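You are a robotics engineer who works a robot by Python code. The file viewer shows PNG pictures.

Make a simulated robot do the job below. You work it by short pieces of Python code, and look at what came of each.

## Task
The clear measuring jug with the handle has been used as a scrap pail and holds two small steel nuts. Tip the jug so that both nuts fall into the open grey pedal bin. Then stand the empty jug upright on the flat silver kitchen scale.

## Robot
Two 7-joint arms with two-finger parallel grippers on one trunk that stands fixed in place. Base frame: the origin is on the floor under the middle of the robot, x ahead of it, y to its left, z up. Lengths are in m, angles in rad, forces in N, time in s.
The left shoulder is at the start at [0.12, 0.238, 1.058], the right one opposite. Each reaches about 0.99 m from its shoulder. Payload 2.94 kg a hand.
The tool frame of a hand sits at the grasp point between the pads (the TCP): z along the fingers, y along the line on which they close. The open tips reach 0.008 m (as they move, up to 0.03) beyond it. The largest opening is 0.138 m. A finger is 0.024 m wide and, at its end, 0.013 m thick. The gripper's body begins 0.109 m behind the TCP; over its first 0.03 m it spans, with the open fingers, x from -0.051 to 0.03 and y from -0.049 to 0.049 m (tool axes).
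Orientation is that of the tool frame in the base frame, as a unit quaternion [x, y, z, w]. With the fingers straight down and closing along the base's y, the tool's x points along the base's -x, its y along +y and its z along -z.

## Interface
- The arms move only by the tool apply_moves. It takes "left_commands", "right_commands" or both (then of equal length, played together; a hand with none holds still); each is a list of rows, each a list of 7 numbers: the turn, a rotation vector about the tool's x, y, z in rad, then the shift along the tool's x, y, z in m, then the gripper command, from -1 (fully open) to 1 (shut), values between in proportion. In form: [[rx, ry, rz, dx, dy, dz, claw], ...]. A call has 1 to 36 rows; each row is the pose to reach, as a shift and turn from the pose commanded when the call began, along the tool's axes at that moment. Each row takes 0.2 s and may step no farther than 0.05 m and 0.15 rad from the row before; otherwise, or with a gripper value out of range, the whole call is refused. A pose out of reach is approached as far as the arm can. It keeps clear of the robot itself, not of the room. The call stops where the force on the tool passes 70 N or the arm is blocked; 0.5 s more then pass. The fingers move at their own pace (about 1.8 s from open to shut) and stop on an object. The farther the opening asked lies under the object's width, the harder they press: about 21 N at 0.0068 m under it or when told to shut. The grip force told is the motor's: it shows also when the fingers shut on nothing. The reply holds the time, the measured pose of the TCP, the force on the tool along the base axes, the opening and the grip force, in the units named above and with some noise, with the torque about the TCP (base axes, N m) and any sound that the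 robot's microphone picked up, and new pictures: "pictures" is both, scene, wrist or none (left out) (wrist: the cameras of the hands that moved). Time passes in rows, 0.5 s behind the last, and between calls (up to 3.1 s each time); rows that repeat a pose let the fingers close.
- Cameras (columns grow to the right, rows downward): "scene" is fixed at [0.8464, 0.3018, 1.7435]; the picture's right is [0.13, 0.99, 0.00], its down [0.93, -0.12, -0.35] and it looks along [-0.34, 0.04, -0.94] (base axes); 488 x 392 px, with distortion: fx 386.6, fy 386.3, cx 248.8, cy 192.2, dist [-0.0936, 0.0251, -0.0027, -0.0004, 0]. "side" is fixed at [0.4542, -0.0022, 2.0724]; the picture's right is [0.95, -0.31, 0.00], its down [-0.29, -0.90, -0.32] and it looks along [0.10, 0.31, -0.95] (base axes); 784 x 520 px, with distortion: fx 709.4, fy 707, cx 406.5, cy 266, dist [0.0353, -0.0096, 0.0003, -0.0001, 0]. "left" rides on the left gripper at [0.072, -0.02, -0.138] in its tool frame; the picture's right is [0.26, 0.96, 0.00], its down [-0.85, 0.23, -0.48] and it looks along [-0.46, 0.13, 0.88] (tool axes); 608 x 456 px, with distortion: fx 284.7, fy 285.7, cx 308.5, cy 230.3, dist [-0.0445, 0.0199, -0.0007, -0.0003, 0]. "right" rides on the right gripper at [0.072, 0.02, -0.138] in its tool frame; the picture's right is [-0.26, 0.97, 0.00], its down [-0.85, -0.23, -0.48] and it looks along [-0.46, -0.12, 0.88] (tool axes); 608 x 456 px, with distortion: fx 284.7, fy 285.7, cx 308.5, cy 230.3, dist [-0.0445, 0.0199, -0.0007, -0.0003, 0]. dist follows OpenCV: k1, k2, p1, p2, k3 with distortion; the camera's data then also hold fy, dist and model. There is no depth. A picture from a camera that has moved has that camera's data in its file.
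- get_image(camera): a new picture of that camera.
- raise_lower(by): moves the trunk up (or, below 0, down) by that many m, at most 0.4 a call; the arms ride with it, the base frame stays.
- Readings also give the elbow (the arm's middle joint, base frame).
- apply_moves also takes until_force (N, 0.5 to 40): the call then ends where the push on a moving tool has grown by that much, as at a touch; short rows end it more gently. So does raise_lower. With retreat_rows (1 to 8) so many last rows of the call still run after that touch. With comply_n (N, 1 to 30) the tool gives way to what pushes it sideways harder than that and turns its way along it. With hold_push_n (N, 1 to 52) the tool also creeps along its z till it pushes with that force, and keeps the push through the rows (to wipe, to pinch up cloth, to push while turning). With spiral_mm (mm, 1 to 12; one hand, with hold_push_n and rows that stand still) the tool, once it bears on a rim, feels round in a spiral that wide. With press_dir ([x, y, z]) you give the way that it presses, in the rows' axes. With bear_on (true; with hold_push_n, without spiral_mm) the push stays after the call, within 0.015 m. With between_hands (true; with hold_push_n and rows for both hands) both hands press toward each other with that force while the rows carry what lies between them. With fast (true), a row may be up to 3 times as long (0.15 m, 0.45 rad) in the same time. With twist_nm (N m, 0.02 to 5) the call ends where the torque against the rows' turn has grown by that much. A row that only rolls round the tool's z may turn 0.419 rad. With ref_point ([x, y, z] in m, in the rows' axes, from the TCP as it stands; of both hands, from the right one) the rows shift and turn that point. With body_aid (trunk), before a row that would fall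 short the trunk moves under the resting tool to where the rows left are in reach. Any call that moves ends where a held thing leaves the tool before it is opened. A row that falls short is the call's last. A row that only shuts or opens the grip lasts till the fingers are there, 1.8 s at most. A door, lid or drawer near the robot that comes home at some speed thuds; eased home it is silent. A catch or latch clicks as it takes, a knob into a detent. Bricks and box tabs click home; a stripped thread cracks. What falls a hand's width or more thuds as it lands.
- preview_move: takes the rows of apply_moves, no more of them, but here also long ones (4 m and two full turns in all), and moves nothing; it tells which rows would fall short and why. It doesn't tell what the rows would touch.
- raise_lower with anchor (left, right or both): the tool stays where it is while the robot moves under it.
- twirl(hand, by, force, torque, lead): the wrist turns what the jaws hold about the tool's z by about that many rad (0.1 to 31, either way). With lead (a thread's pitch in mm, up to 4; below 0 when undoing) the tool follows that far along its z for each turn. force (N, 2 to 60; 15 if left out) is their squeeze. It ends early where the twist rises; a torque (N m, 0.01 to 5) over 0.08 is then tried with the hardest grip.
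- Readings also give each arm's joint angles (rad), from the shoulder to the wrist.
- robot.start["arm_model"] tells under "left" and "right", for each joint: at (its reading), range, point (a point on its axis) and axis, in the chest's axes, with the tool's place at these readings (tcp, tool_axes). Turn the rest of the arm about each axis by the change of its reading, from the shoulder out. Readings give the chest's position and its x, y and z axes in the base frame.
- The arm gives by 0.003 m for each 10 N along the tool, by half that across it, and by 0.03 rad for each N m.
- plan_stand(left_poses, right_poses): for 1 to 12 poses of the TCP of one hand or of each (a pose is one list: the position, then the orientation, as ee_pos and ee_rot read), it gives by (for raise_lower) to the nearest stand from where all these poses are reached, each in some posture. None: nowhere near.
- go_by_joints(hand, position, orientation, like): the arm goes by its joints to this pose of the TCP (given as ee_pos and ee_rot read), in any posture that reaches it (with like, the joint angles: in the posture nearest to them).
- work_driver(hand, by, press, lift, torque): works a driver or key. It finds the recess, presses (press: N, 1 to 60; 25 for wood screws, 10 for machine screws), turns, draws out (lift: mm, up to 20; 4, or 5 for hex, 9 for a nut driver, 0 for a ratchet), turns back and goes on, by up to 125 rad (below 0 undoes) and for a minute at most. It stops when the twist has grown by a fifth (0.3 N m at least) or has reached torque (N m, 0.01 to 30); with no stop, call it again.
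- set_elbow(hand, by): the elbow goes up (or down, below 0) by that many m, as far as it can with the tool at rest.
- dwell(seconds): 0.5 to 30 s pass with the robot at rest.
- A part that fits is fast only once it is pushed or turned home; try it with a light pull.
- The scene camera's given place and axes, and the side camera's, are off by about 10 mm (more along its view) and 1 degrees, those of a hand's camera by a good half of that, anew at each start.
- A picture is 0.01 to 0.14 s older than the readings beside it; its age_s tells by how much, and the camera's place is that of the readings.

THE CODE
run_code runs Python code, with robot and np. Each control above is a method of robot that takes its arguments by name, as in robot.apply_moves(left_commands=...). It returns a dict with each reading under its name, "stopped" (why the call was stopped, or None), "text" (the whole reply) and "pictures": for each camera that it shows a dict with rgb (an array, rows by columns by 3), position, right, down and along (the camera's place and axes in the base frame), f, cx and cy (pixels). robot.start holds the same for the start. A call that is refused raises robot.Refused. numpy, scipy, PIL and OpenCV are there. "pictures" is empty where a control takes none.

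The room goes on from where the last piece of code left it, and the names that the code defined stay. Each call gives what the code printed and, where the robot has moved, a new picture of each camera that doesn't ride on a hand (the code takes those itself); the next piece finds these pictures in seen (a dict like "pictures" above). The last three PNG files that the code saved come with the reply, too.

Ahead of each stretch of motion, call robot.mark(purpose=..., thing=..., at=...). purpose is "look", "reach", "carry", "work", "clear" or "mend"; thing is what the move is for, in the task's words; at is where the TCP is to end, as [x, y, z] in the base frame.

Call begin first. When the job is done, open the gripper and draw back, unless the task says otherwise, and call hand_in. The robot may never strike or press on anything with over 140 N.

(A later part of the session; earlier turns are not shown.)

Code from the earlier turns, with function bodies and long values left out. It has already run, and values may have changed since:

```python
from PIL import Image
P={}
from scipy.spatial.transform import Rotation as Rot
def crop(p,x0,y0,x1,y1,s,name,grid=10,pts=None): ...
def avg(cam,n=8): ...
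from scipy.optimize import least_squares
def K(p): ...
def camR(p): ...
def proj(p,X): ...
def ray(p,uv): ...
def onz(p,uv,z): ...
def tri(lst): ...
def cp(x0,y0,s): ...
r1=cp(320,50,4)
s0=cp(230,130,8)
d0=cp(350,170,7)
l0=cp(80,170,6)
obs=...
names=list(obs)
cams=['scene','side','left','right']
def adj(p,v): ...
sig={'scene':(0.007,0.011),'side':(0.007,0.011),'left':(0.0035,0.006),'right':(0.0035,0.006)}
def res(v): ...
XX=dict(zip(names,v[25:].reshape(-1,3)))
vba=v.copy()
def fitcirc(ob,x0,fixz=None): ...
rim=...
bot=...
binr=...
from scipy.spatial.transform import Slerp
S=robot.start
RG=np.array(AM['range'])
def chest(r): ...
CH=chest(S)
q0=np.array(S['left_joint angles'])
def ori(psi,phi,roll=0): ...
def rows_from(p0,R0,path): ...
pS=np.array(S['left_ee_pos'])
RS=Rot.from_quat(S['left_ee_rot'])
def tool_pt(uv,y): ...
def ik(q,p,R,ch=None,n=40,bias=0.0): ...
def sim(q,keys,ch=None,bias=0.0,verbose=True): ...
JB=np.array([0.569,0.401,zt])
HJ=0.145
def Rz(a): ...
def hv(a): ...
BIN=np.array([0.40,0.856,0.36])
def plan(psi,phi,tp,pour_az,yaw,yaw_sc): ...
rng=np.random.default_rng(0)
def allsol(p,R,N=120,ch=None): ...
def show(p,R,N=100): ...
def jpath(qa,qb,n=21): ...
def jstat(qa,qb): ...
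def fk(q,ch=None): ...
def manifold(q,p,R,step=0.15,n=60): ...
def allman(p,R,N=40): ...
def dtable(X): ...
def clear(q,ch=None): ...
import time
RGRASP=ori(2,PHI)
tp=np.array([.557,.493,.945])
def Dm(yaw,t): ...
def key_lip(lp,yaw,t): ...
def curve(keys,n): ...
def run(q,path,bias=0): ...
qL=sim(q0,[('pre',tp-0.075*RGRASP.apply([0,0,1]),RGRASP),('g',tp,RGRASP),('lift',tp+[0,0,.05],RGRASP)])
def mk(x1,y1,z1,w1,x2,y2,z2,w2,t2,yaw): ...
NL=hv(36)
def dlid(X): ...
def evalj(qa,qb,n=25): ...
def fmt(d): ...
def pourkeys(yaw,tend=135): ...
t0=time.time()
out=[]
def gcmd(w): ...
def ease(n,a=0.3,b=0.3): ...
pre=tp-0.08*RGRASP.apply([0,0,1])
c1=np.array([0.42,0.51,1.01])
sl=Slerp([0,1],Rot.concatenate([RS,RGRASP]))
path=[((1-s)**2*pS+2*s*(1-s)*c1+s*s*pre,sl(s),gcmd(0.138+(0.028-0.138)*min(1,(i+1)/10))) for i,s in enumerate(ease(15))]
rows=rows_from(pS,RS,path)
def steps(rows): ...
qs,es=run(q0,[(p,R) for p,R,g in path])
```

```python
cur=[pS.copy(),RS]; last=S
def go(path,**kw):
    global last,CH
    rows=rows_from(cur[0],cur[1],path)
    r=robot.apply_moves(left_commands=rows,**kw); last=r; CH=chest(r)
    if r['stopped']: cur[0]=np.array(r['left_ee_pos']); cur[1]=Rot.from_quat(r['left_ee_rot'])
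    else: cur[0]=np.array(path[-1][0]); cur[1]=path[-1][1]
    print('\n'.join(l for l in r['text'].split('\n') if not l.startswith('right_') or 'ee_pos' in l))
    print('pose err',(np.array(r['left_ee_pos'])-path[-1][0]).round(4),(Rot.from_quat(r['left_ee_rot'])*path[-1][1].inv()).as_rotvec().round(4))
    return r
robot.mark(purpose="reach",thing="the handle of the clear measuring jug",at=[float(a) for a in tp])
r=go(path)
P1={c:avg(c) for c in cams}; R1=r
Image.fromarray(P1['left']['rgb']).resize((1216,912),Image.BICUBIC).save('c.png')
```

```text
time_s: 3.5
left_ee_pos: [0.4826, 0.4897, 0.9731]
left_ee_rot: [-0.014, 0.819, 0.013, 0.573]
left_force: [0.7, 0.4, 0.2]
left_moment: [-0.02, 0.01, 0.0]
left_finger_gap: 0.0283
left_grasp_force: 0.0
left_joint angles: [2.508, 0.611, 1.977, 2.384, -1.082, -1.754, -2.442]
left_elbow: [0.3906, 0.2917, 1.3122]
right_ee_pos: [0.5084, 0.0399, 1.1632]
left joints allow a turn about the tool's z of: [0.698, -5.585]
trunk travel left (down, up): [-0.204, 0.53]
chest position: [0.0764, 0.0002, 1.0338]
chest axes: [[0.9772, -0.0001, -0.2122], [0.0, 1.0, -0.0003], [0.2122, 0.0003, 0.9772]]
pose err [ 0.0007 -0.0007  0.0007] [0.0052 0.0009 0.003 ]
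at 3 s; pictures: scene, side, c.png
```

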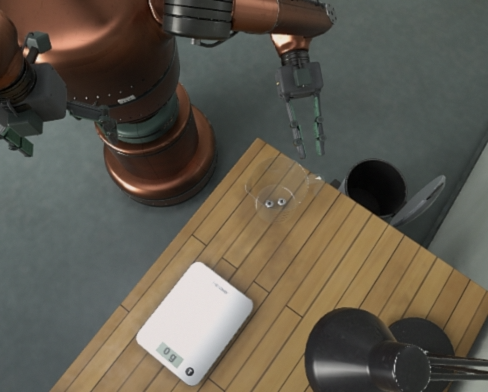

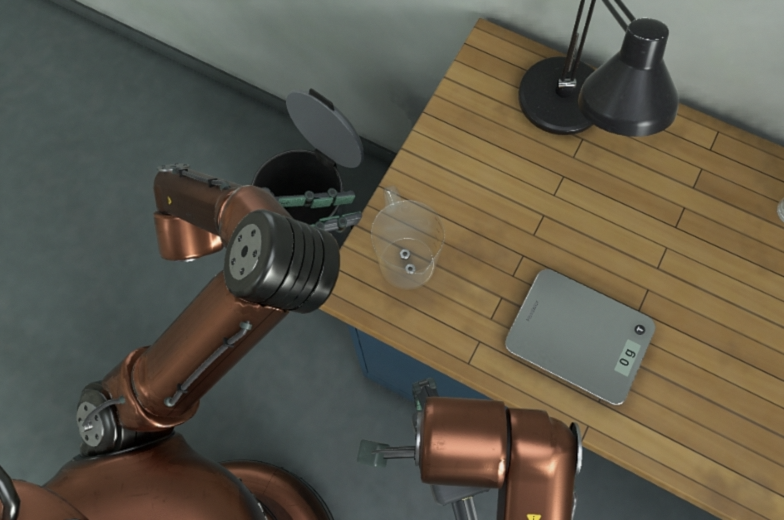

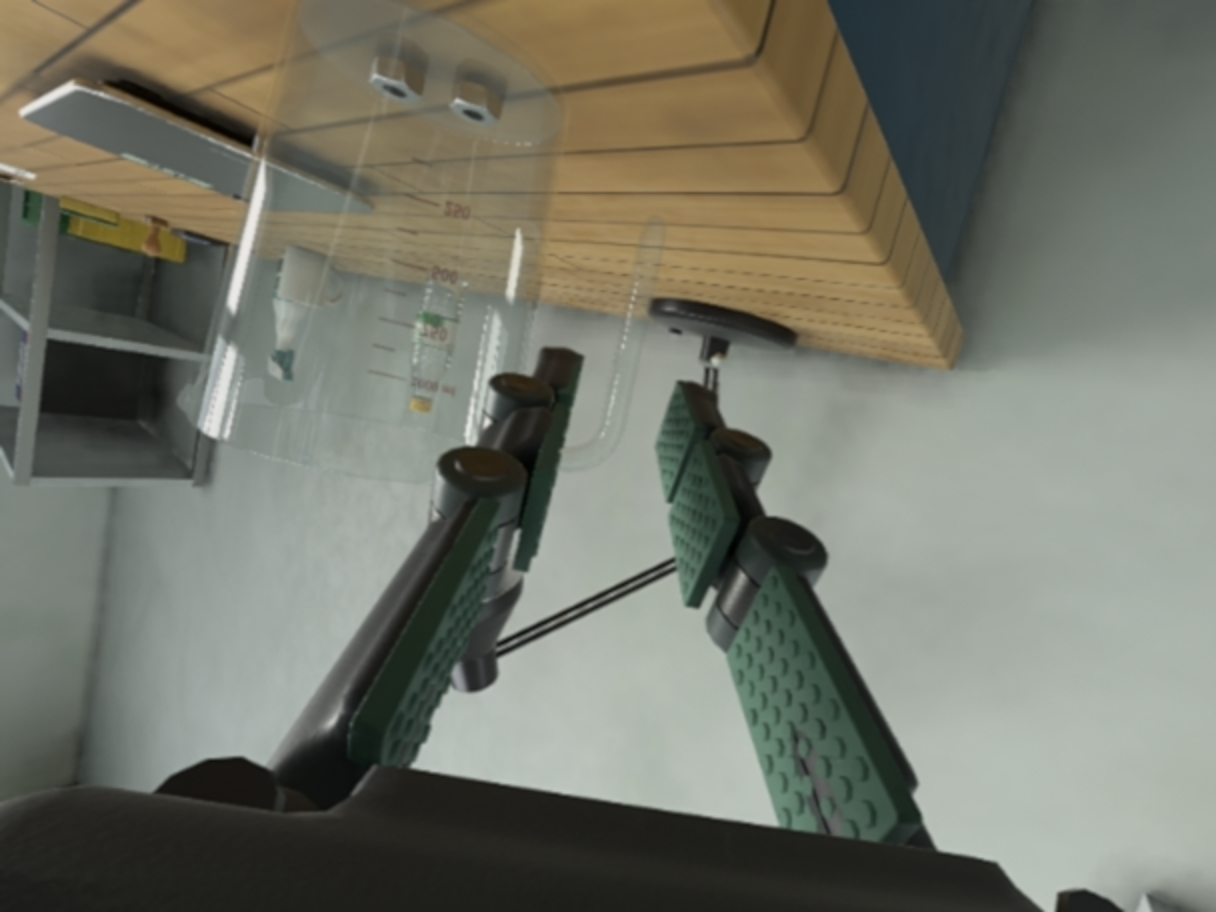

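```python
def tool(r): return np.array(r['left_ee_pos']),Rot.from_quat(r['left_ee_rot'])
dL_t=RS.inv().apply(vba[12:15]); dL_r=RS.inv().apply(vba[15:18])
def fixcam(c,p,r=None):
    if c=='left':
        R=tool(r)[1]; return adj(p,np.r_[R.apply(dL_t),R.apply(dL_r)])
    i=cams.index(c); return adj(p,vba[6*i:6*i+6])
Q1={c:fixcam(c,P1[c],R1) for c in cams}
p1,Rt1=tool(R1)
def circ(c,r,n=60):
    t=np.linspace(0,2*np.pi,n); return np.array(c)+r*np.c_[np.cos(t),np.sin(t),0*t]
tips=np.array([[x,y,z] for x in np.linspace(-.012,.012,7) for y in(-.01415,.01415) for z in (0.029,)])
bar=np.array([[0.568,0.4935,z] for z in np.linspace(.89,.99,11)])
def ov(c): return [((255,0,0),proj(Q1[c],p1+Rt1.apply(tips))),((0,255,0),proj(Q1[c],np.r_[circ(JB,.049),circ(JB+[0,0,HJ],.059),[XX['nA'],XX['nB']]])),((0,0,255),proj(Q1[c],bar))]
crop(P1['left'],80,0,400,270,4,'a.png',pts=ov('left'))
crop(P1['scene'],235,100,345,230,8,'b.png',pts=ov('scene'))
crop(P1['side'],290,165,450,300,7,'c.png',pts=ov('side'))
```

```text
at 3 s; pictures: a.png, b.png, c.png
```

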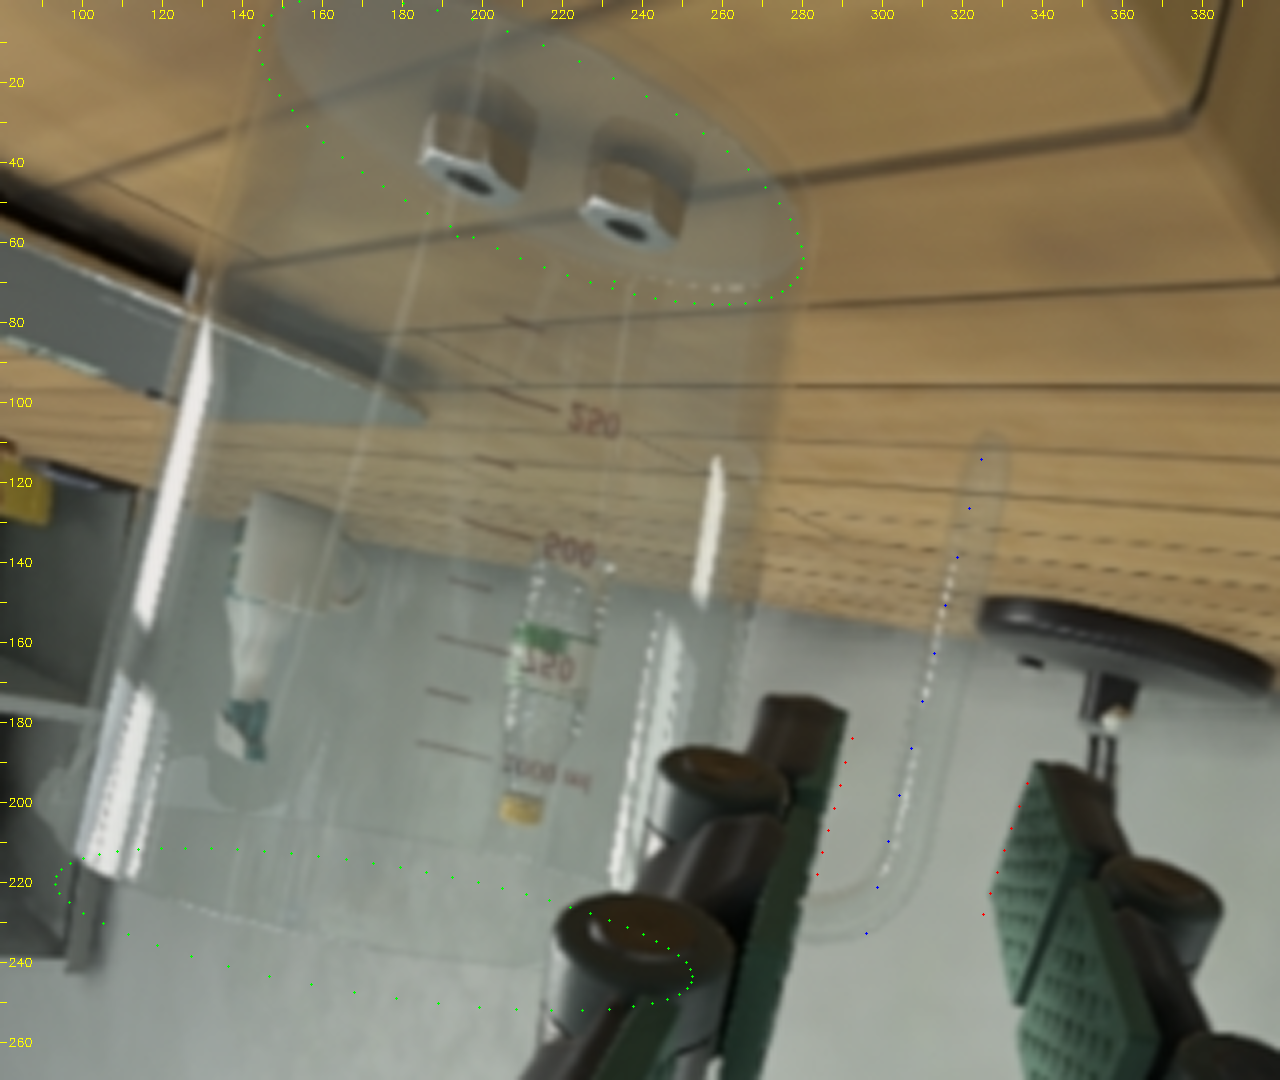

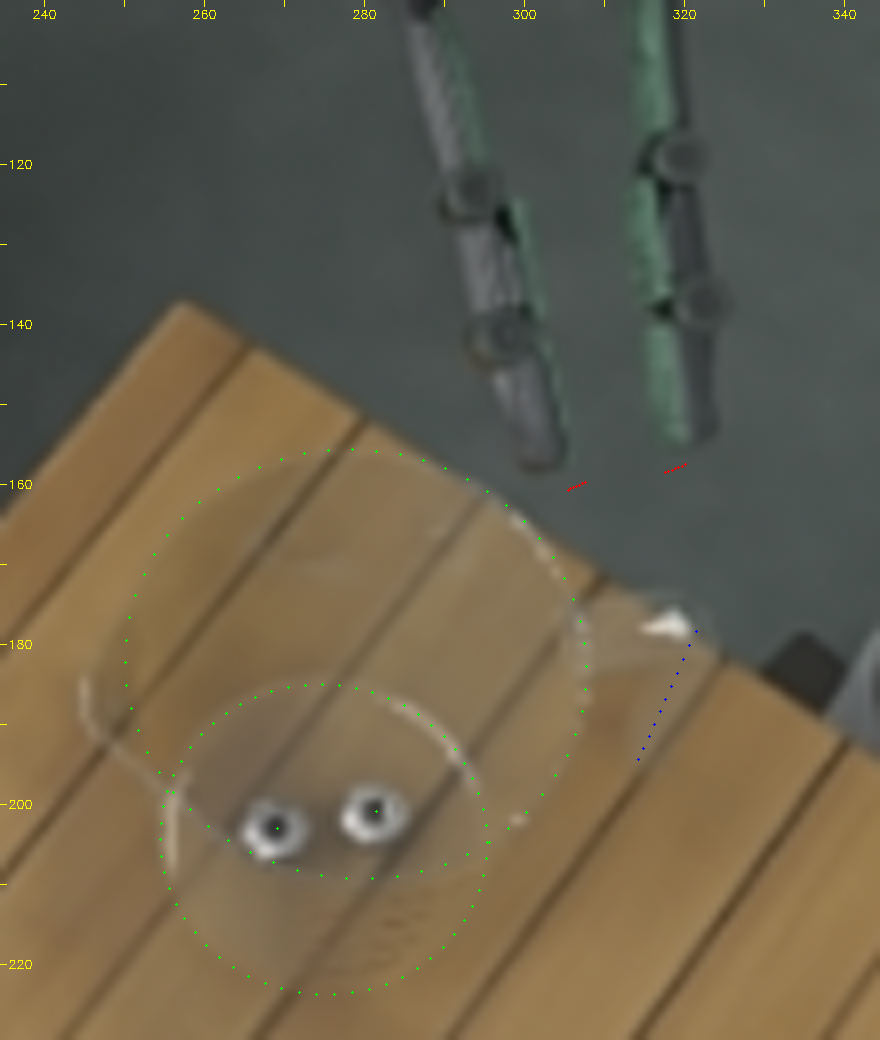

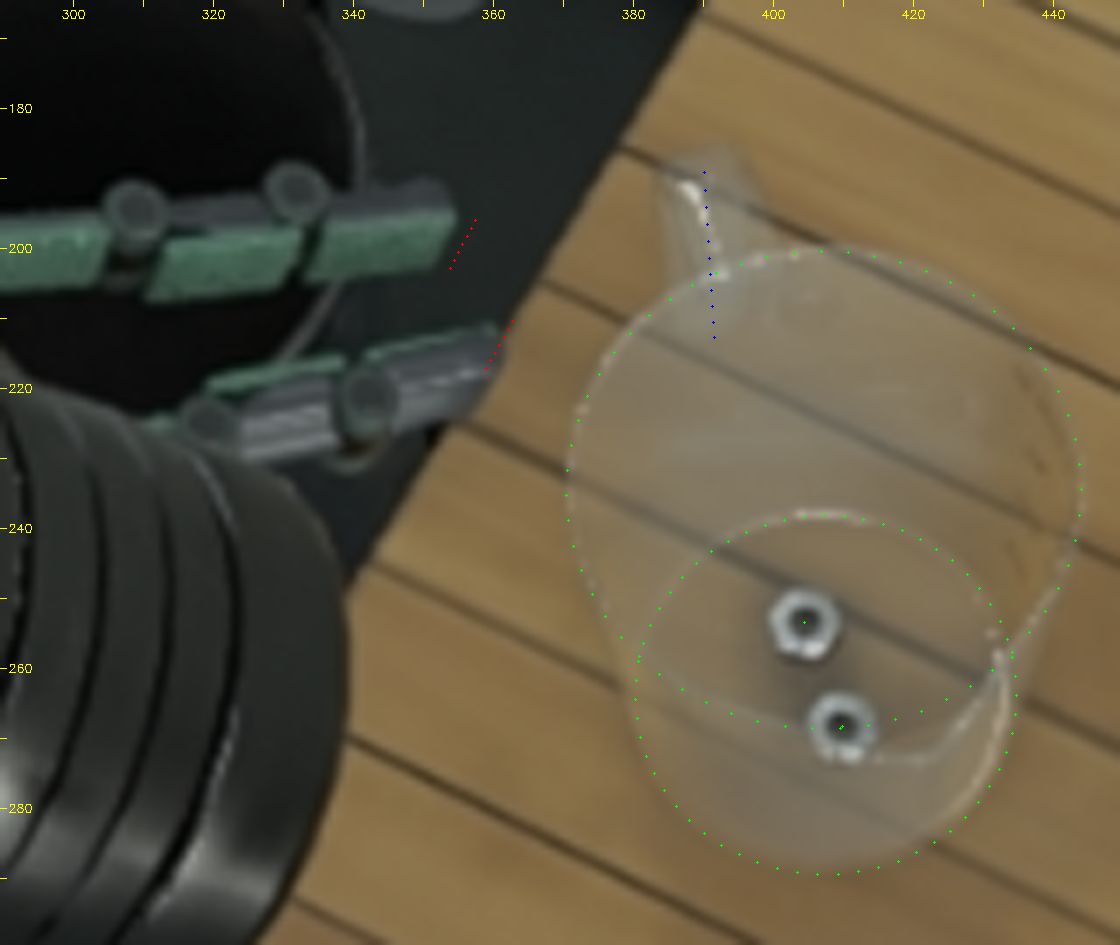

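```python
l4=cp(80,0,4); d4=cp(290,165,7); s4=cp(235,100,8)
for n,a in dict(nA=(469,182),nB=(626,230),J2a=(103,178),J2b=(273,262),J3a=(418,331),J3b=(528,385),T=(154,393)).items(): obs[n]['left1']=l4(*a)
tipobs=[('left1',l4(848,712),1,-1),('left1',l4(1036,762),1,1),('left1',l4(992,885),-1,1),('side',d4(457,213),-1,1),('side',d4(432,272),1,1),('side',d4(494,325),-1,-1),('scene',s4(692,437),-1,1),('scene',s4(668,446),1,1),('scene',s4(568,456),-1,-1)]
def camsv(v):
    Q={c:adj(P[c],v[6*i:6*i+6]) for i,c in enumerate(cams)}
    T=Rt1*RS.inv(); Q['left1']=adj(P1['left'],np.r_[T.apply(v[12:15]),T.apply(v[15:18])]+v[27:33]); return Q
def res2(v):
    Q=camsv(v); zt=v[24]; X=v[33:].reshape(-1,3); r=[]
    for i,c in enumerate(cams): r+=list(v[6*i:6*i+3]/sig[c][0])+list(v[6*i+3:6*i+6]/sig[c][1])
    r+=list(v[27:30]/0.0005)+list(v[30:33]/0.001)+[(v[25]-0.028)/0.002,(v[26]-0.0115)/0.001]
    for c in Q:
        idx=[j for j,n in enumerate(names) if c in obs[n]]
        r+=list(((proj(Q[c],X[idx])-np.array([obs[names[j]][c] for j in idx]))/0.45).ravel())
    for c,uv,sx,sy in tipobs: r+=list((proj(Q[c],p1+Rt1.apply([sx*v[26],sy*0.01415,v[25]]))[0]-uv)/0.8)
    for uv,sx in [((433,229),1),((417,260),-1)]: r+=list((proj(Q['left'],pS+RS.apply([sx*v[26],0.069,0.008]))[0]-uv)/1.2)
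    for n,x in zip(names,X):
        if n[0]=='J': r.append((x[2]-zt)/0.0005)
    return np.array(r)
sol=least_squares(res2,np.r_[vba[:25],0.028,0.0115,np.zeros(6),vba[25:]],x_scale=0.01,loss='soft_l1',f_scale=2)
v=sol.x; print(sol.cost,len(sol.fun)); print(v[:24].reshape(4,6).round(4)); print('table z',v[24],v[25:33].round(4))
Q=camsv(v); XX=dict(zip(names,v[33:].reshape(-1,3))); zt=v[24]; vba2=v.copy()
dL_t=RS.inv().apply(v[12:15]); dL_r=RS.inv().apply(v[15:18])
def fixcam(c,p,r=None):
    if c=='left':
        R=tool(r)[1]; return adj(p,np.r_[R.apply(dL_t),R.apply(dL_r)])
    i=cams.index(c); return adj(p,vba2[6*i:6*i+6])
for n in ['T','D1','nA','nB','JC0','JL14']: print(n,XX[n].round(4))
rim2=[(Q[c],o[1]) for c,o in zip(['scene','side','left'],rim)]+[(Q['left1'],[l4(*a) for a in [(190,905),(280,928),(400,952),(520,966),(380,832),(500,852)]])]
print('rim',fitcirc(rim2,[.57,.4,.06,1.0]))
print('bot',fitcirc([(Q[c],o[1]) for c,o in zip(['scene','side','right','left'],bot)],[.57,.4,.045,.86]))
print('bin',fitcirc([(Q[c],o[1]) for c,o in zip(['scene','side','left'],binr)]+[(Q['side'],[d4(*a) for a in [(318,20),(350,90),(360,150),(320,310),(285,352)]])],[.4,.8,.1,.3]))
print('spout',tri([(Q['scene'],s0(122,465)),(Q['side'],d0(510,724)),(Q['right'],r1(1133,400)),(Q['left1'],l4(35,795))]))
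print('handle end',tri([(Q['scene'],s0(690,530)),(Q['side'],d0(290,285)),(Q['left'],l0(805,385)),(Q['left1'],l4(990,445))]))
print('knee',onz(Q['side'],d4(703,158),0.978),onz(Q['scene'],s0(745,385),0.978))
def onx(p,uv,x):
    d=ray(p,uv); return (p['position']+d*(x-p['position'][0])/d[0]).round(4)
for a in [(965,480),(1008,490),(930,620),(978,630),(893,800),(937,810),(820,897),(820,942),(808,230),(775,480),(752,640)]: print(a,onx(Q['left1'],l4(*a),0.569))
```

```text
53.448752055885265 261
[[ 0.007   0.0014 -0.0013 -0.0069 -0.0048 -0.0191]
 [-0.0039  0.0016 -0.0043  0.0021  0.0002  0.0146]
 [ 0.0058  0.001  -0.0032  0.004  -0.0006  0.0051]
 [ 0.0047 -0.0003 -0.0038 -0.0159 -0.0043  0.0095]]
table z 0.8591387040595232 [ 0.0299  0.0112 -0.0003  0.0004  0.0011  0.0002 -0.0002  0.0001]
T [0.9173 0.1627 0.878 ]
D1 [0.8505 0.1118 0.8757]
nA [0.575  0.3868 0.8719]
nB [0.5742 0.4167 0.8721]
JC0 [0.3904 0.3881 0.8591]
JL14 [0.8232 0.8196 0.8592]
rim (array([0.57511652, 0.40145654, 0.05916067, 1.00481565]), np.float64(0.004610618358068107))
bot (array([0.5745023 , 0.40196788, 0.0490153 , 0.86319402]), np.float64(0.0016599201984493495))
bin (array([0.40677299, 0.85673418, 0.11874634, 0.35266875]), np.float64(0.004064303090194607))
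spout [0.57792245 0.32959843 1.00599444]
handle end [0.57477425 0.49537593 0.88896554]
knee [0.57522366 0.50170741 0.978     ] [0.56943393 0.49918145 0.978     ]
(965, 480) [0.569  0.4913 0.8999]
(1008, 490) [0.569  0.5002 0.8994]
(930, 620) [0.569  0.4912 0.9282]
(978, 630) [0.569  0.5013 0.9275]
(893, 800) [0.569  0.4928 0.9651]
(937, 810) [0.569  0.5022 0.9649]
(820, 897) [0.569  0.4828 0.9882]
(820, 942) [0.569  0.4851 0.9974]
(808, 230) [0.569  0.4504 0.8638]
(775, 480) [0.569  0.4549 0.9102]
(752, 640) [0.569  0.4576 0.9412]
at 3 s; pictures: none, as the robot has not moved
```

```python
JB=np.array([0.5748,0.4017,0.858]); HJ=0.146
tp=np.array([0.5612,0.4970,0.9435]); a=cur[0].copy(); c1=tp-0.04*RGRASP.apply([0,0,1])
path=[((1-s)**2*a+2*s*(1-s)*c1+s*s*tp,RGRASP,gcmd(0.028)) for s in ease(8,0.35,0.5)]+[(tp,RGRASP,1.0)]*2
robot.mark(purpose="reach",thing="the handle of the clear measuring jug",at=[float(x) for x in tp])
r=go(path); R2=r
P2={c:avg(c,4) for c in ['scene','side','left']}
crop(P2['left'],0,0,608,456,2,'a.png',grid=20)
crop(P2['scene'],235,110,345,240,7,'b.png')
crop(P2['side'],310,165,460,300,6,'c.png')
```

```text
time_s: 6.3
left_ee_pos: [0.5621, 0.4966, 0.9423]
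left_ee_rot: [-0.016, 0.82, 0.006, 0.573]
left_force: [0.0, 0.3, 0.8]
left_mean force: [-0.74, 0.02, 1.32]
left_moment: [-0.34, 0.01, -0.03]
left_finger_gap: 0.0101
left_grasp_force: 20.5
left_joint angles: [2.454, 0.564, 2.176, 2.244, -0.906, -1.599, -2.349]
left_elbow: [0.4113, 0.2758, 1.2924]
right_ee_pos: [0.5083, 0.0397, 1.1632]
left joints allow a turn about the tool's z of: [1.047, -5.76]
trunk travel left (down, up): [-0.204, 0.53]
chest position: [0.0764, 0.0, 1.0336]
chest axes: [[0.9772, 0.0, -0.2123], [0.0, 1.0, -0.0001], [0.2123, 0.0001, 0.9772]]
pose err [ 0.0009 -0.0004 -0.0012] [-0.0086  0.0018 -0.0018]
at 6 s; pictures: scene, side, a.png, b.png, c.png
```

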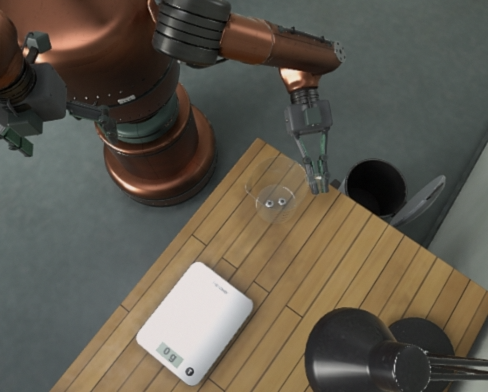

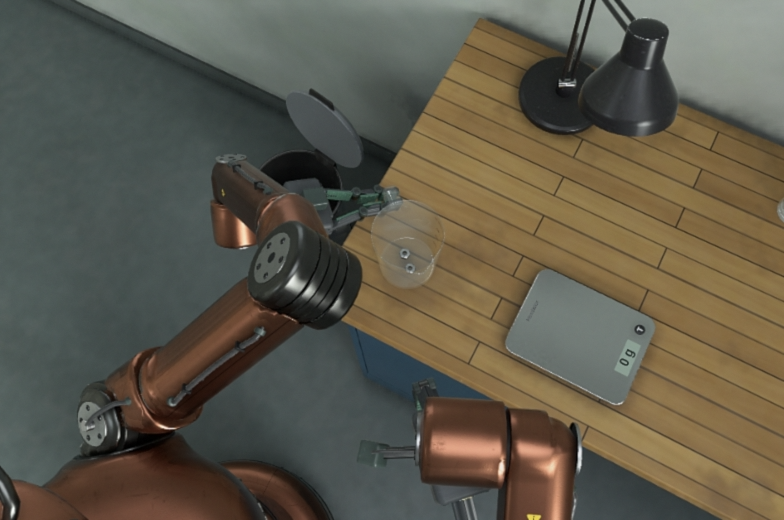

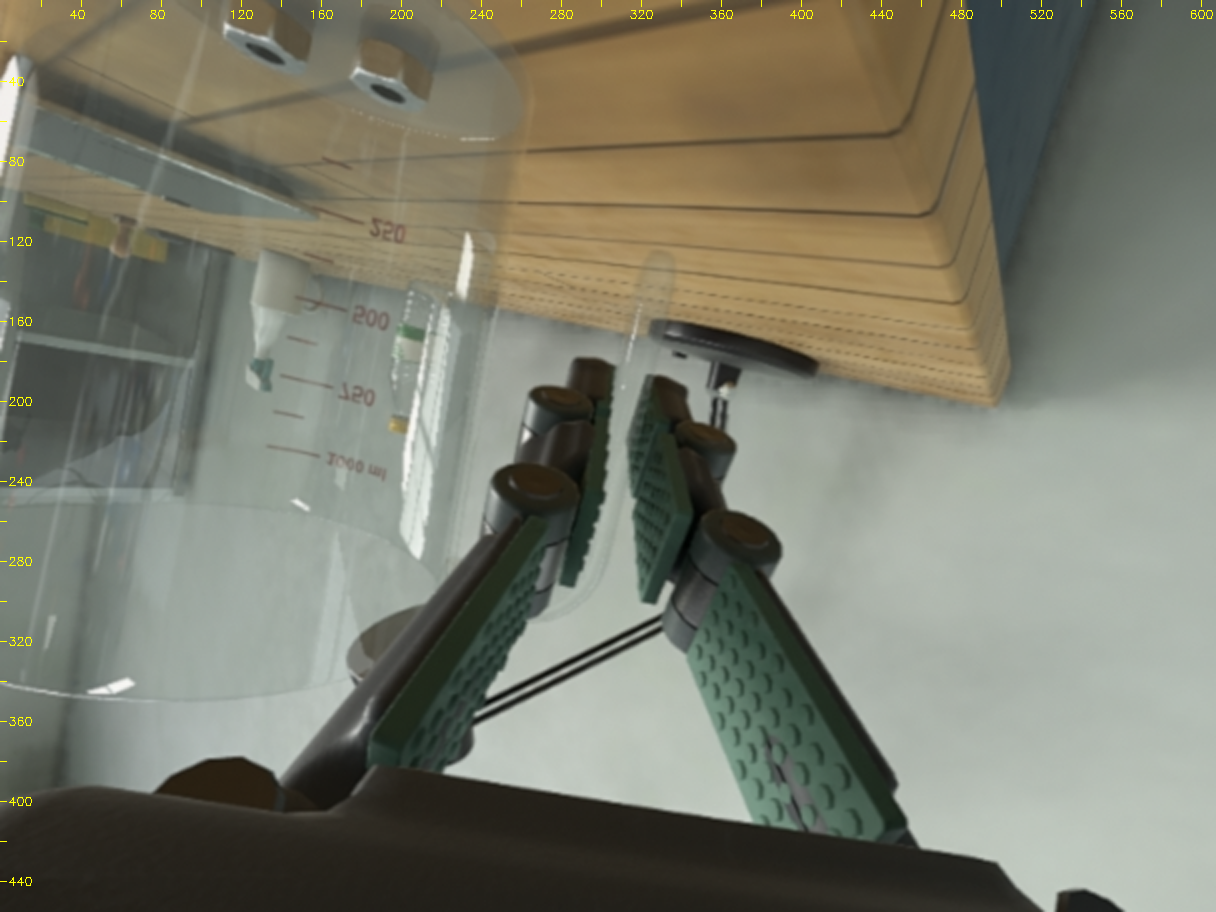

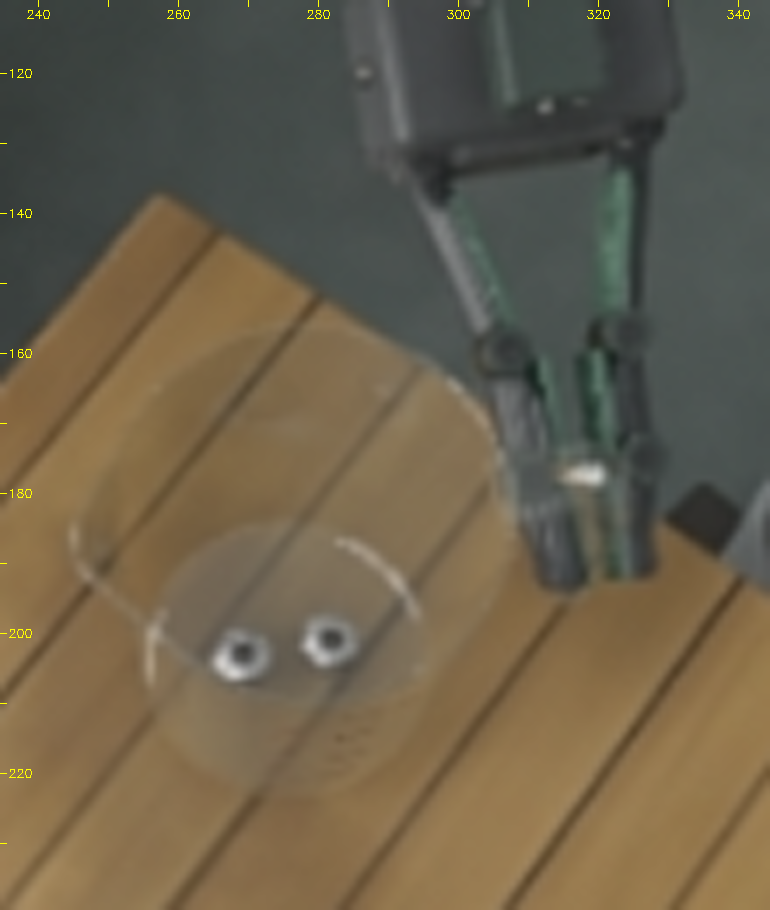

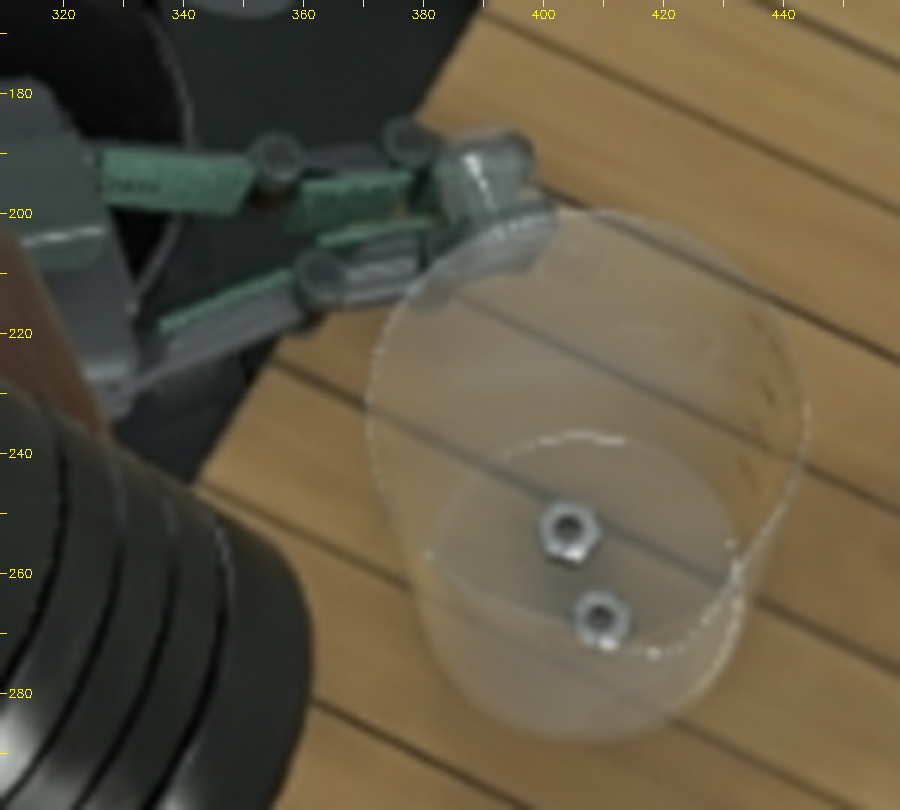

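```python
a=cur[0].copy(); b=tp+np.array([-0.005,0.015,0.055]); c1=tp+[0,0,0.04]
path=[((1-s)**2*a+2*s*(1-s)*c1+s*s*b,RGRASP,1.0) for s in ease(6,0.5,0.4)]
robot.mark(purpose="carry",thing="the measuring jug with the two nuts, to the pedal bin",at=[0.30,0.96,0.60])
r=go(path); R3=r
P3={c:avg(c,4) for c in ['scene','side','left','right']}
crop(P3['left'],0,0,608,456,2,'a.png',grid=20)
crop(P3['scene'],235,110,345,240,7,'b.png')
crop(P3['side'],310,150,460,290,6,'c.png')
```

```text
time_s: 8.7
left_ee_pos: [0.5559, 0.5105, 0.9978]
left_ee_rot: [-0.013, 0.82, 0.013, 0.572]
left_force: [0.2, 0.3, -0.8]
left_moment: [0.18, -0.01, 0.0]
left_finger_gap: 0.0103
left_grasp_force: 20.7
left_joint angles: [2.555, 0.522, 2.051, 2.208, -1.011, -1.559, -2.238]
left_elbow: [0.3875, 0.2553, 1.3221]
right_ee_pos: [0.5085, 0.0397, 1.1632]
left joints allow a turn about the tool's z of: [1.222, -5.411]
trunk travel left (down, up): [-0.204, 0.53]
chest position: [0.0765, 0.0001, 1.0334]
chest axes: [[0.9771, 0.0, -0.2126], [0.0, 1.0, -0.0002], [0.2126, 0.0002, 0.9771]]
pose err [-0.0003 -0.0015 -0.0007] [0.0063 0.0037 0.0013]
at 9 s; pictures: scene, side, a.png, b.png, c.png
```

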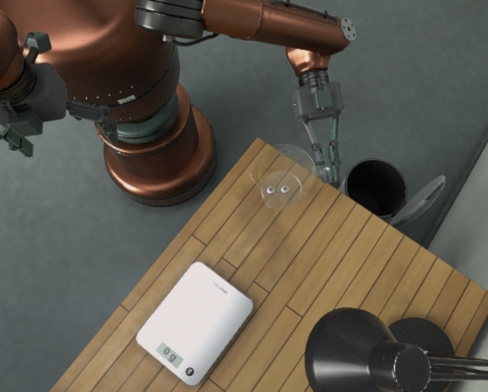

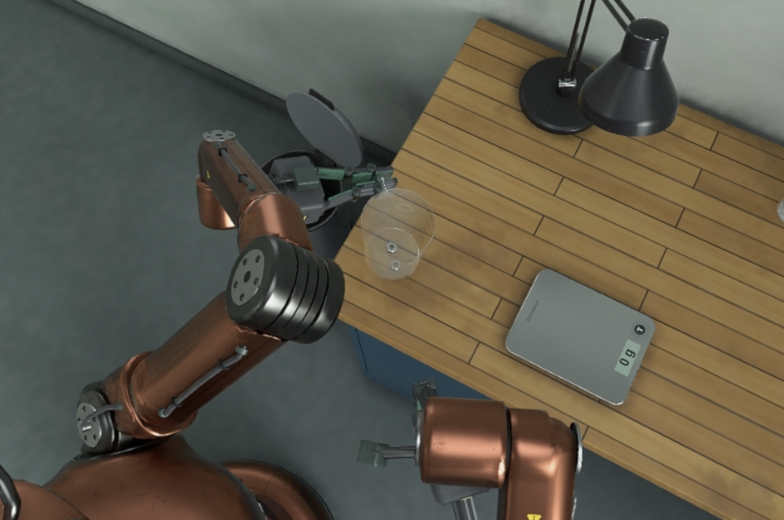

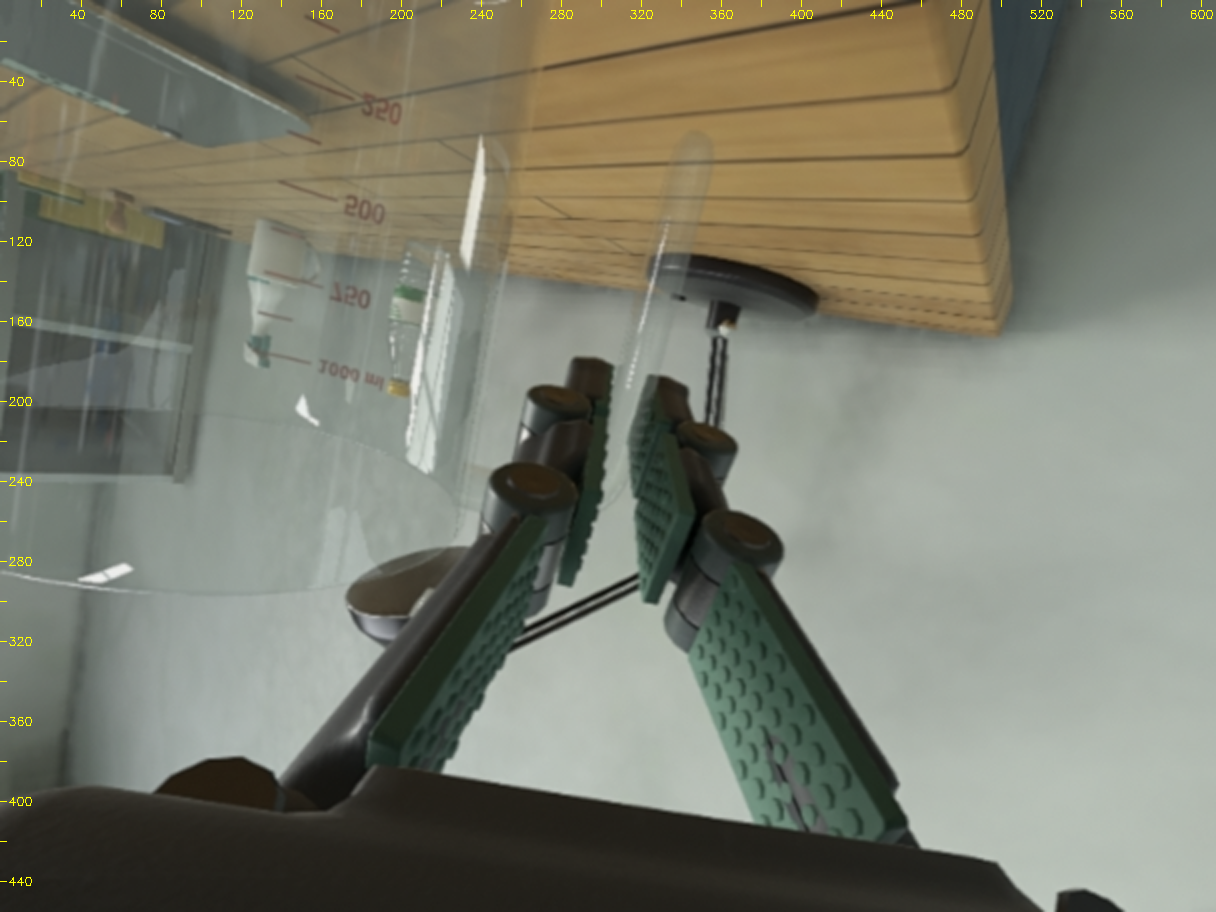

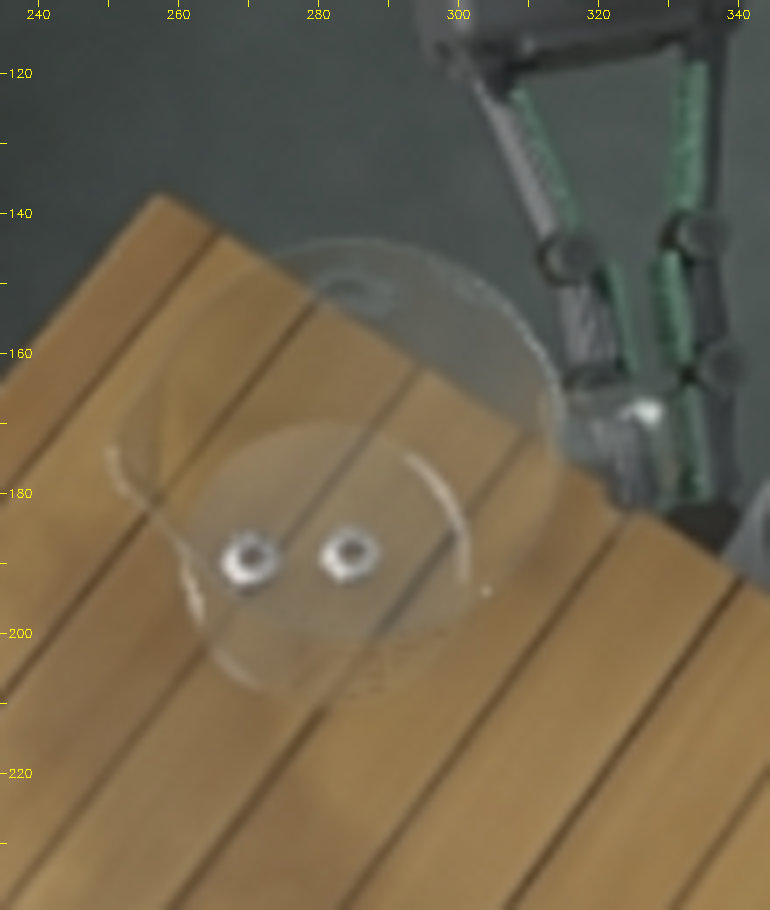

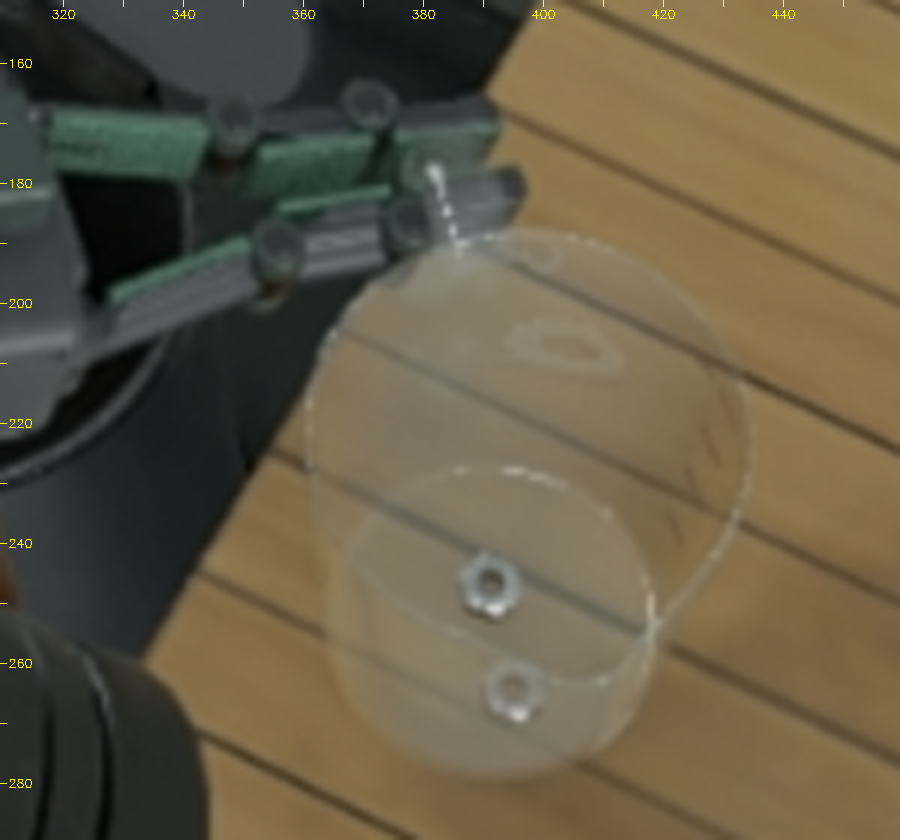

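```python
def jugpts(n=120):
    return dict(rim=circ([0,0,HJ],0.0592,n),bot=circ([0,0,0.003],0.049,n))
from scipy.spatial import cKDTree
def fitjug(ob,pts,x0):
    J=jugpts(720)
    def f(v):
        R=Rot.from_rotvec(v[3:]); r=[]
        for p,k,uvs in ob:
            r+=list(cKDTree(proj(p,v[:3]+R.apply(J[k]))).query(np.array(uvs))[0])
        for p,X,uv in pts: r+=list(proj(p,v[:3]+R.apply(X))[0]-uv)
        return np.array(r)
    s=least_squares(f,x0,x_scale=[.001]*3+[.01]*3,diff_step=None,loss='soft_l1'); return s.x,s.fun
Q2={c:fixcam(c,P2[c],R2) for c in P2}; Q3={c:fixcam(c,P3[c],R3) for c in P3}
f2=cp(0,0,2)
# marks on the jug wall, in the jug frame (from the view before the grip)
def onwall(p,uv):
    d=ray(p,uv); ts=np.linspace(.1,.4,3000); X=p['position']+ts[:,None]*d-JB
    g=np.hypot(X[:,0],X[:,1])-(0.049+0.0102*X[:,2]/HJ); i=np.where((g[:-1]<0)&(g[1:]>=0))[0][-1]; return X[i]
MK={k:onwall(Q['left1'],l4(*a)) for k,a in dict(m250=(594,420),m500=(569,550),m750=(548,666),m1000=(547,773)).items()}
MK['hend']=onx(Q['left1'],l4(992,432),0.5735)-JB; MK['spout']=np.array([0.5779,0.3296,1.005])-JB
print(MK)
s5=cp(235,110,7); d5=cp(310,150,6)
pts=[(Q2['left'],MK[k],f2(*a)) for k,a in dict(m250=(388,230),m500=(370,318),m750=(356,394),m1000=(356,467),hend=(660,251)).items()]
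x,e=fitjug([(Q2['left'],'rim',[f2(*a) for a in [(20,686),(160,701),(300,690),(300,506),(380,530)]])],pts,np.r_[JB,0,0,0]); print(x.round(4),np.degrees(x[3:]).round(1),e.round(1))
pts=[(Q3['left'],MK[k],f2(*a)) for k,a in dict(m250=(382,109),m500=(364,211),m750=(350,296),m1000=(350,376),hend=(698,131)).items()]+[(Q3['scene'],MK['spout'],s5(110,450)),(Q3['side'],MK['spout'],d5(607,683))]
ob=[(Q3['left'],'rim',[f2(*a) for a in [(20,577),(100,588),(220,595),(330,586),(400,463)]]),
(Q3['scene'],'rim',[s5(*a) for a in [(350,237),(470,280),(540,355),(560,420),(487,591)]]),
(Q3['side'],'rim',[d5(*a) for a in [(310,405),(340,315),(430,248),(520,230),(600,243),(700,310),(750,430),(738,515)]]),
(Q3['scene'],'bot',[s5(*a) for a in [(330,422),(230,465),(225,675),(320,702),(466,560)]]),
(Q3['side'],'bot',[d5(*a) for a in [(500,778),(400,750),(600,735),(510,469),(652,610)]])]
x,e=fitjug(ob,pts,np.r_[JB+[0,.015,.03],0,0,0]); print(x.round(4),np.degrees(x[3:]).round(1),e.round(1))
p3,Rt3=tool(R3); Rj=Rot.from_rotvec(x[3:]); print('TCP in jug',Rj.inv().apply(p3-x[:3]),'was',tp-JB,'lowest',(x[:3]+Rj.apply(circ([0,0,0],.049)))[:,2].min())
crop(P3['right'],440,0,608,220,5,'a.png')
p=avg('left',4); crop(p,200,40,420,320,4,'b.png'); print(np.abs(p['rgb'].astype(int)-P3['left']['rgb']).mean())
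crop(P2['left'],200,40,420,320,4,'c.png')
```

```text
{'m250': array([0.05123618, 0.00660679, 0.03887603]), 'm500': array([0.05334675, 0.00677849, 0.0694178 ]), 'm750': array([0.05528381, 0.00717855, 0.09761782]), 'm1000': array([0.05632726, 0.01201117, 0.12343886]), 'hend': array([-0.0013,  0.0931,  0.0302]), 'spout': array([ 0.0031, -0.0721,  0.147 ])}
[0.5738 0.4022 0.858  0.011  0.025  0.017 ] [0.6 1.4 1. ] [ 0.4  0.1  1.   1.1  1.2 -0.7 -0.8  0.1 -0.4  0.5  0.3  0.6 -1.   0.2  0.4]
[ 0.5508  0.419   0.8826  0.0277  0.0836 -0.0689] [ 1.6  4.8 -3.9] [ 0.2  0.5  0.5  0.4  1.6  0.1  0.8  0.2  0.   0.5  0.5  1.2  1.3  1.4  1.4  1.   0.1  0.4  0.3  0.8  1.3  0.2  0.7  0.6  0.5  1.4  0.5  0.6 -0.1 -0.1  0.1  0.1  0.1  1.3  0.7  0.4  0.2  0.3 -0.9
  1.4 -0.7  1.5]
TCP in jug [-0.01080093  0.09446435  0.11236033] was [-0.0136  0.0953  0.0855] lowest 0.8783187256874044
4.479850771391197
at 9 s; pictures: a.png, b.png, c.png
```

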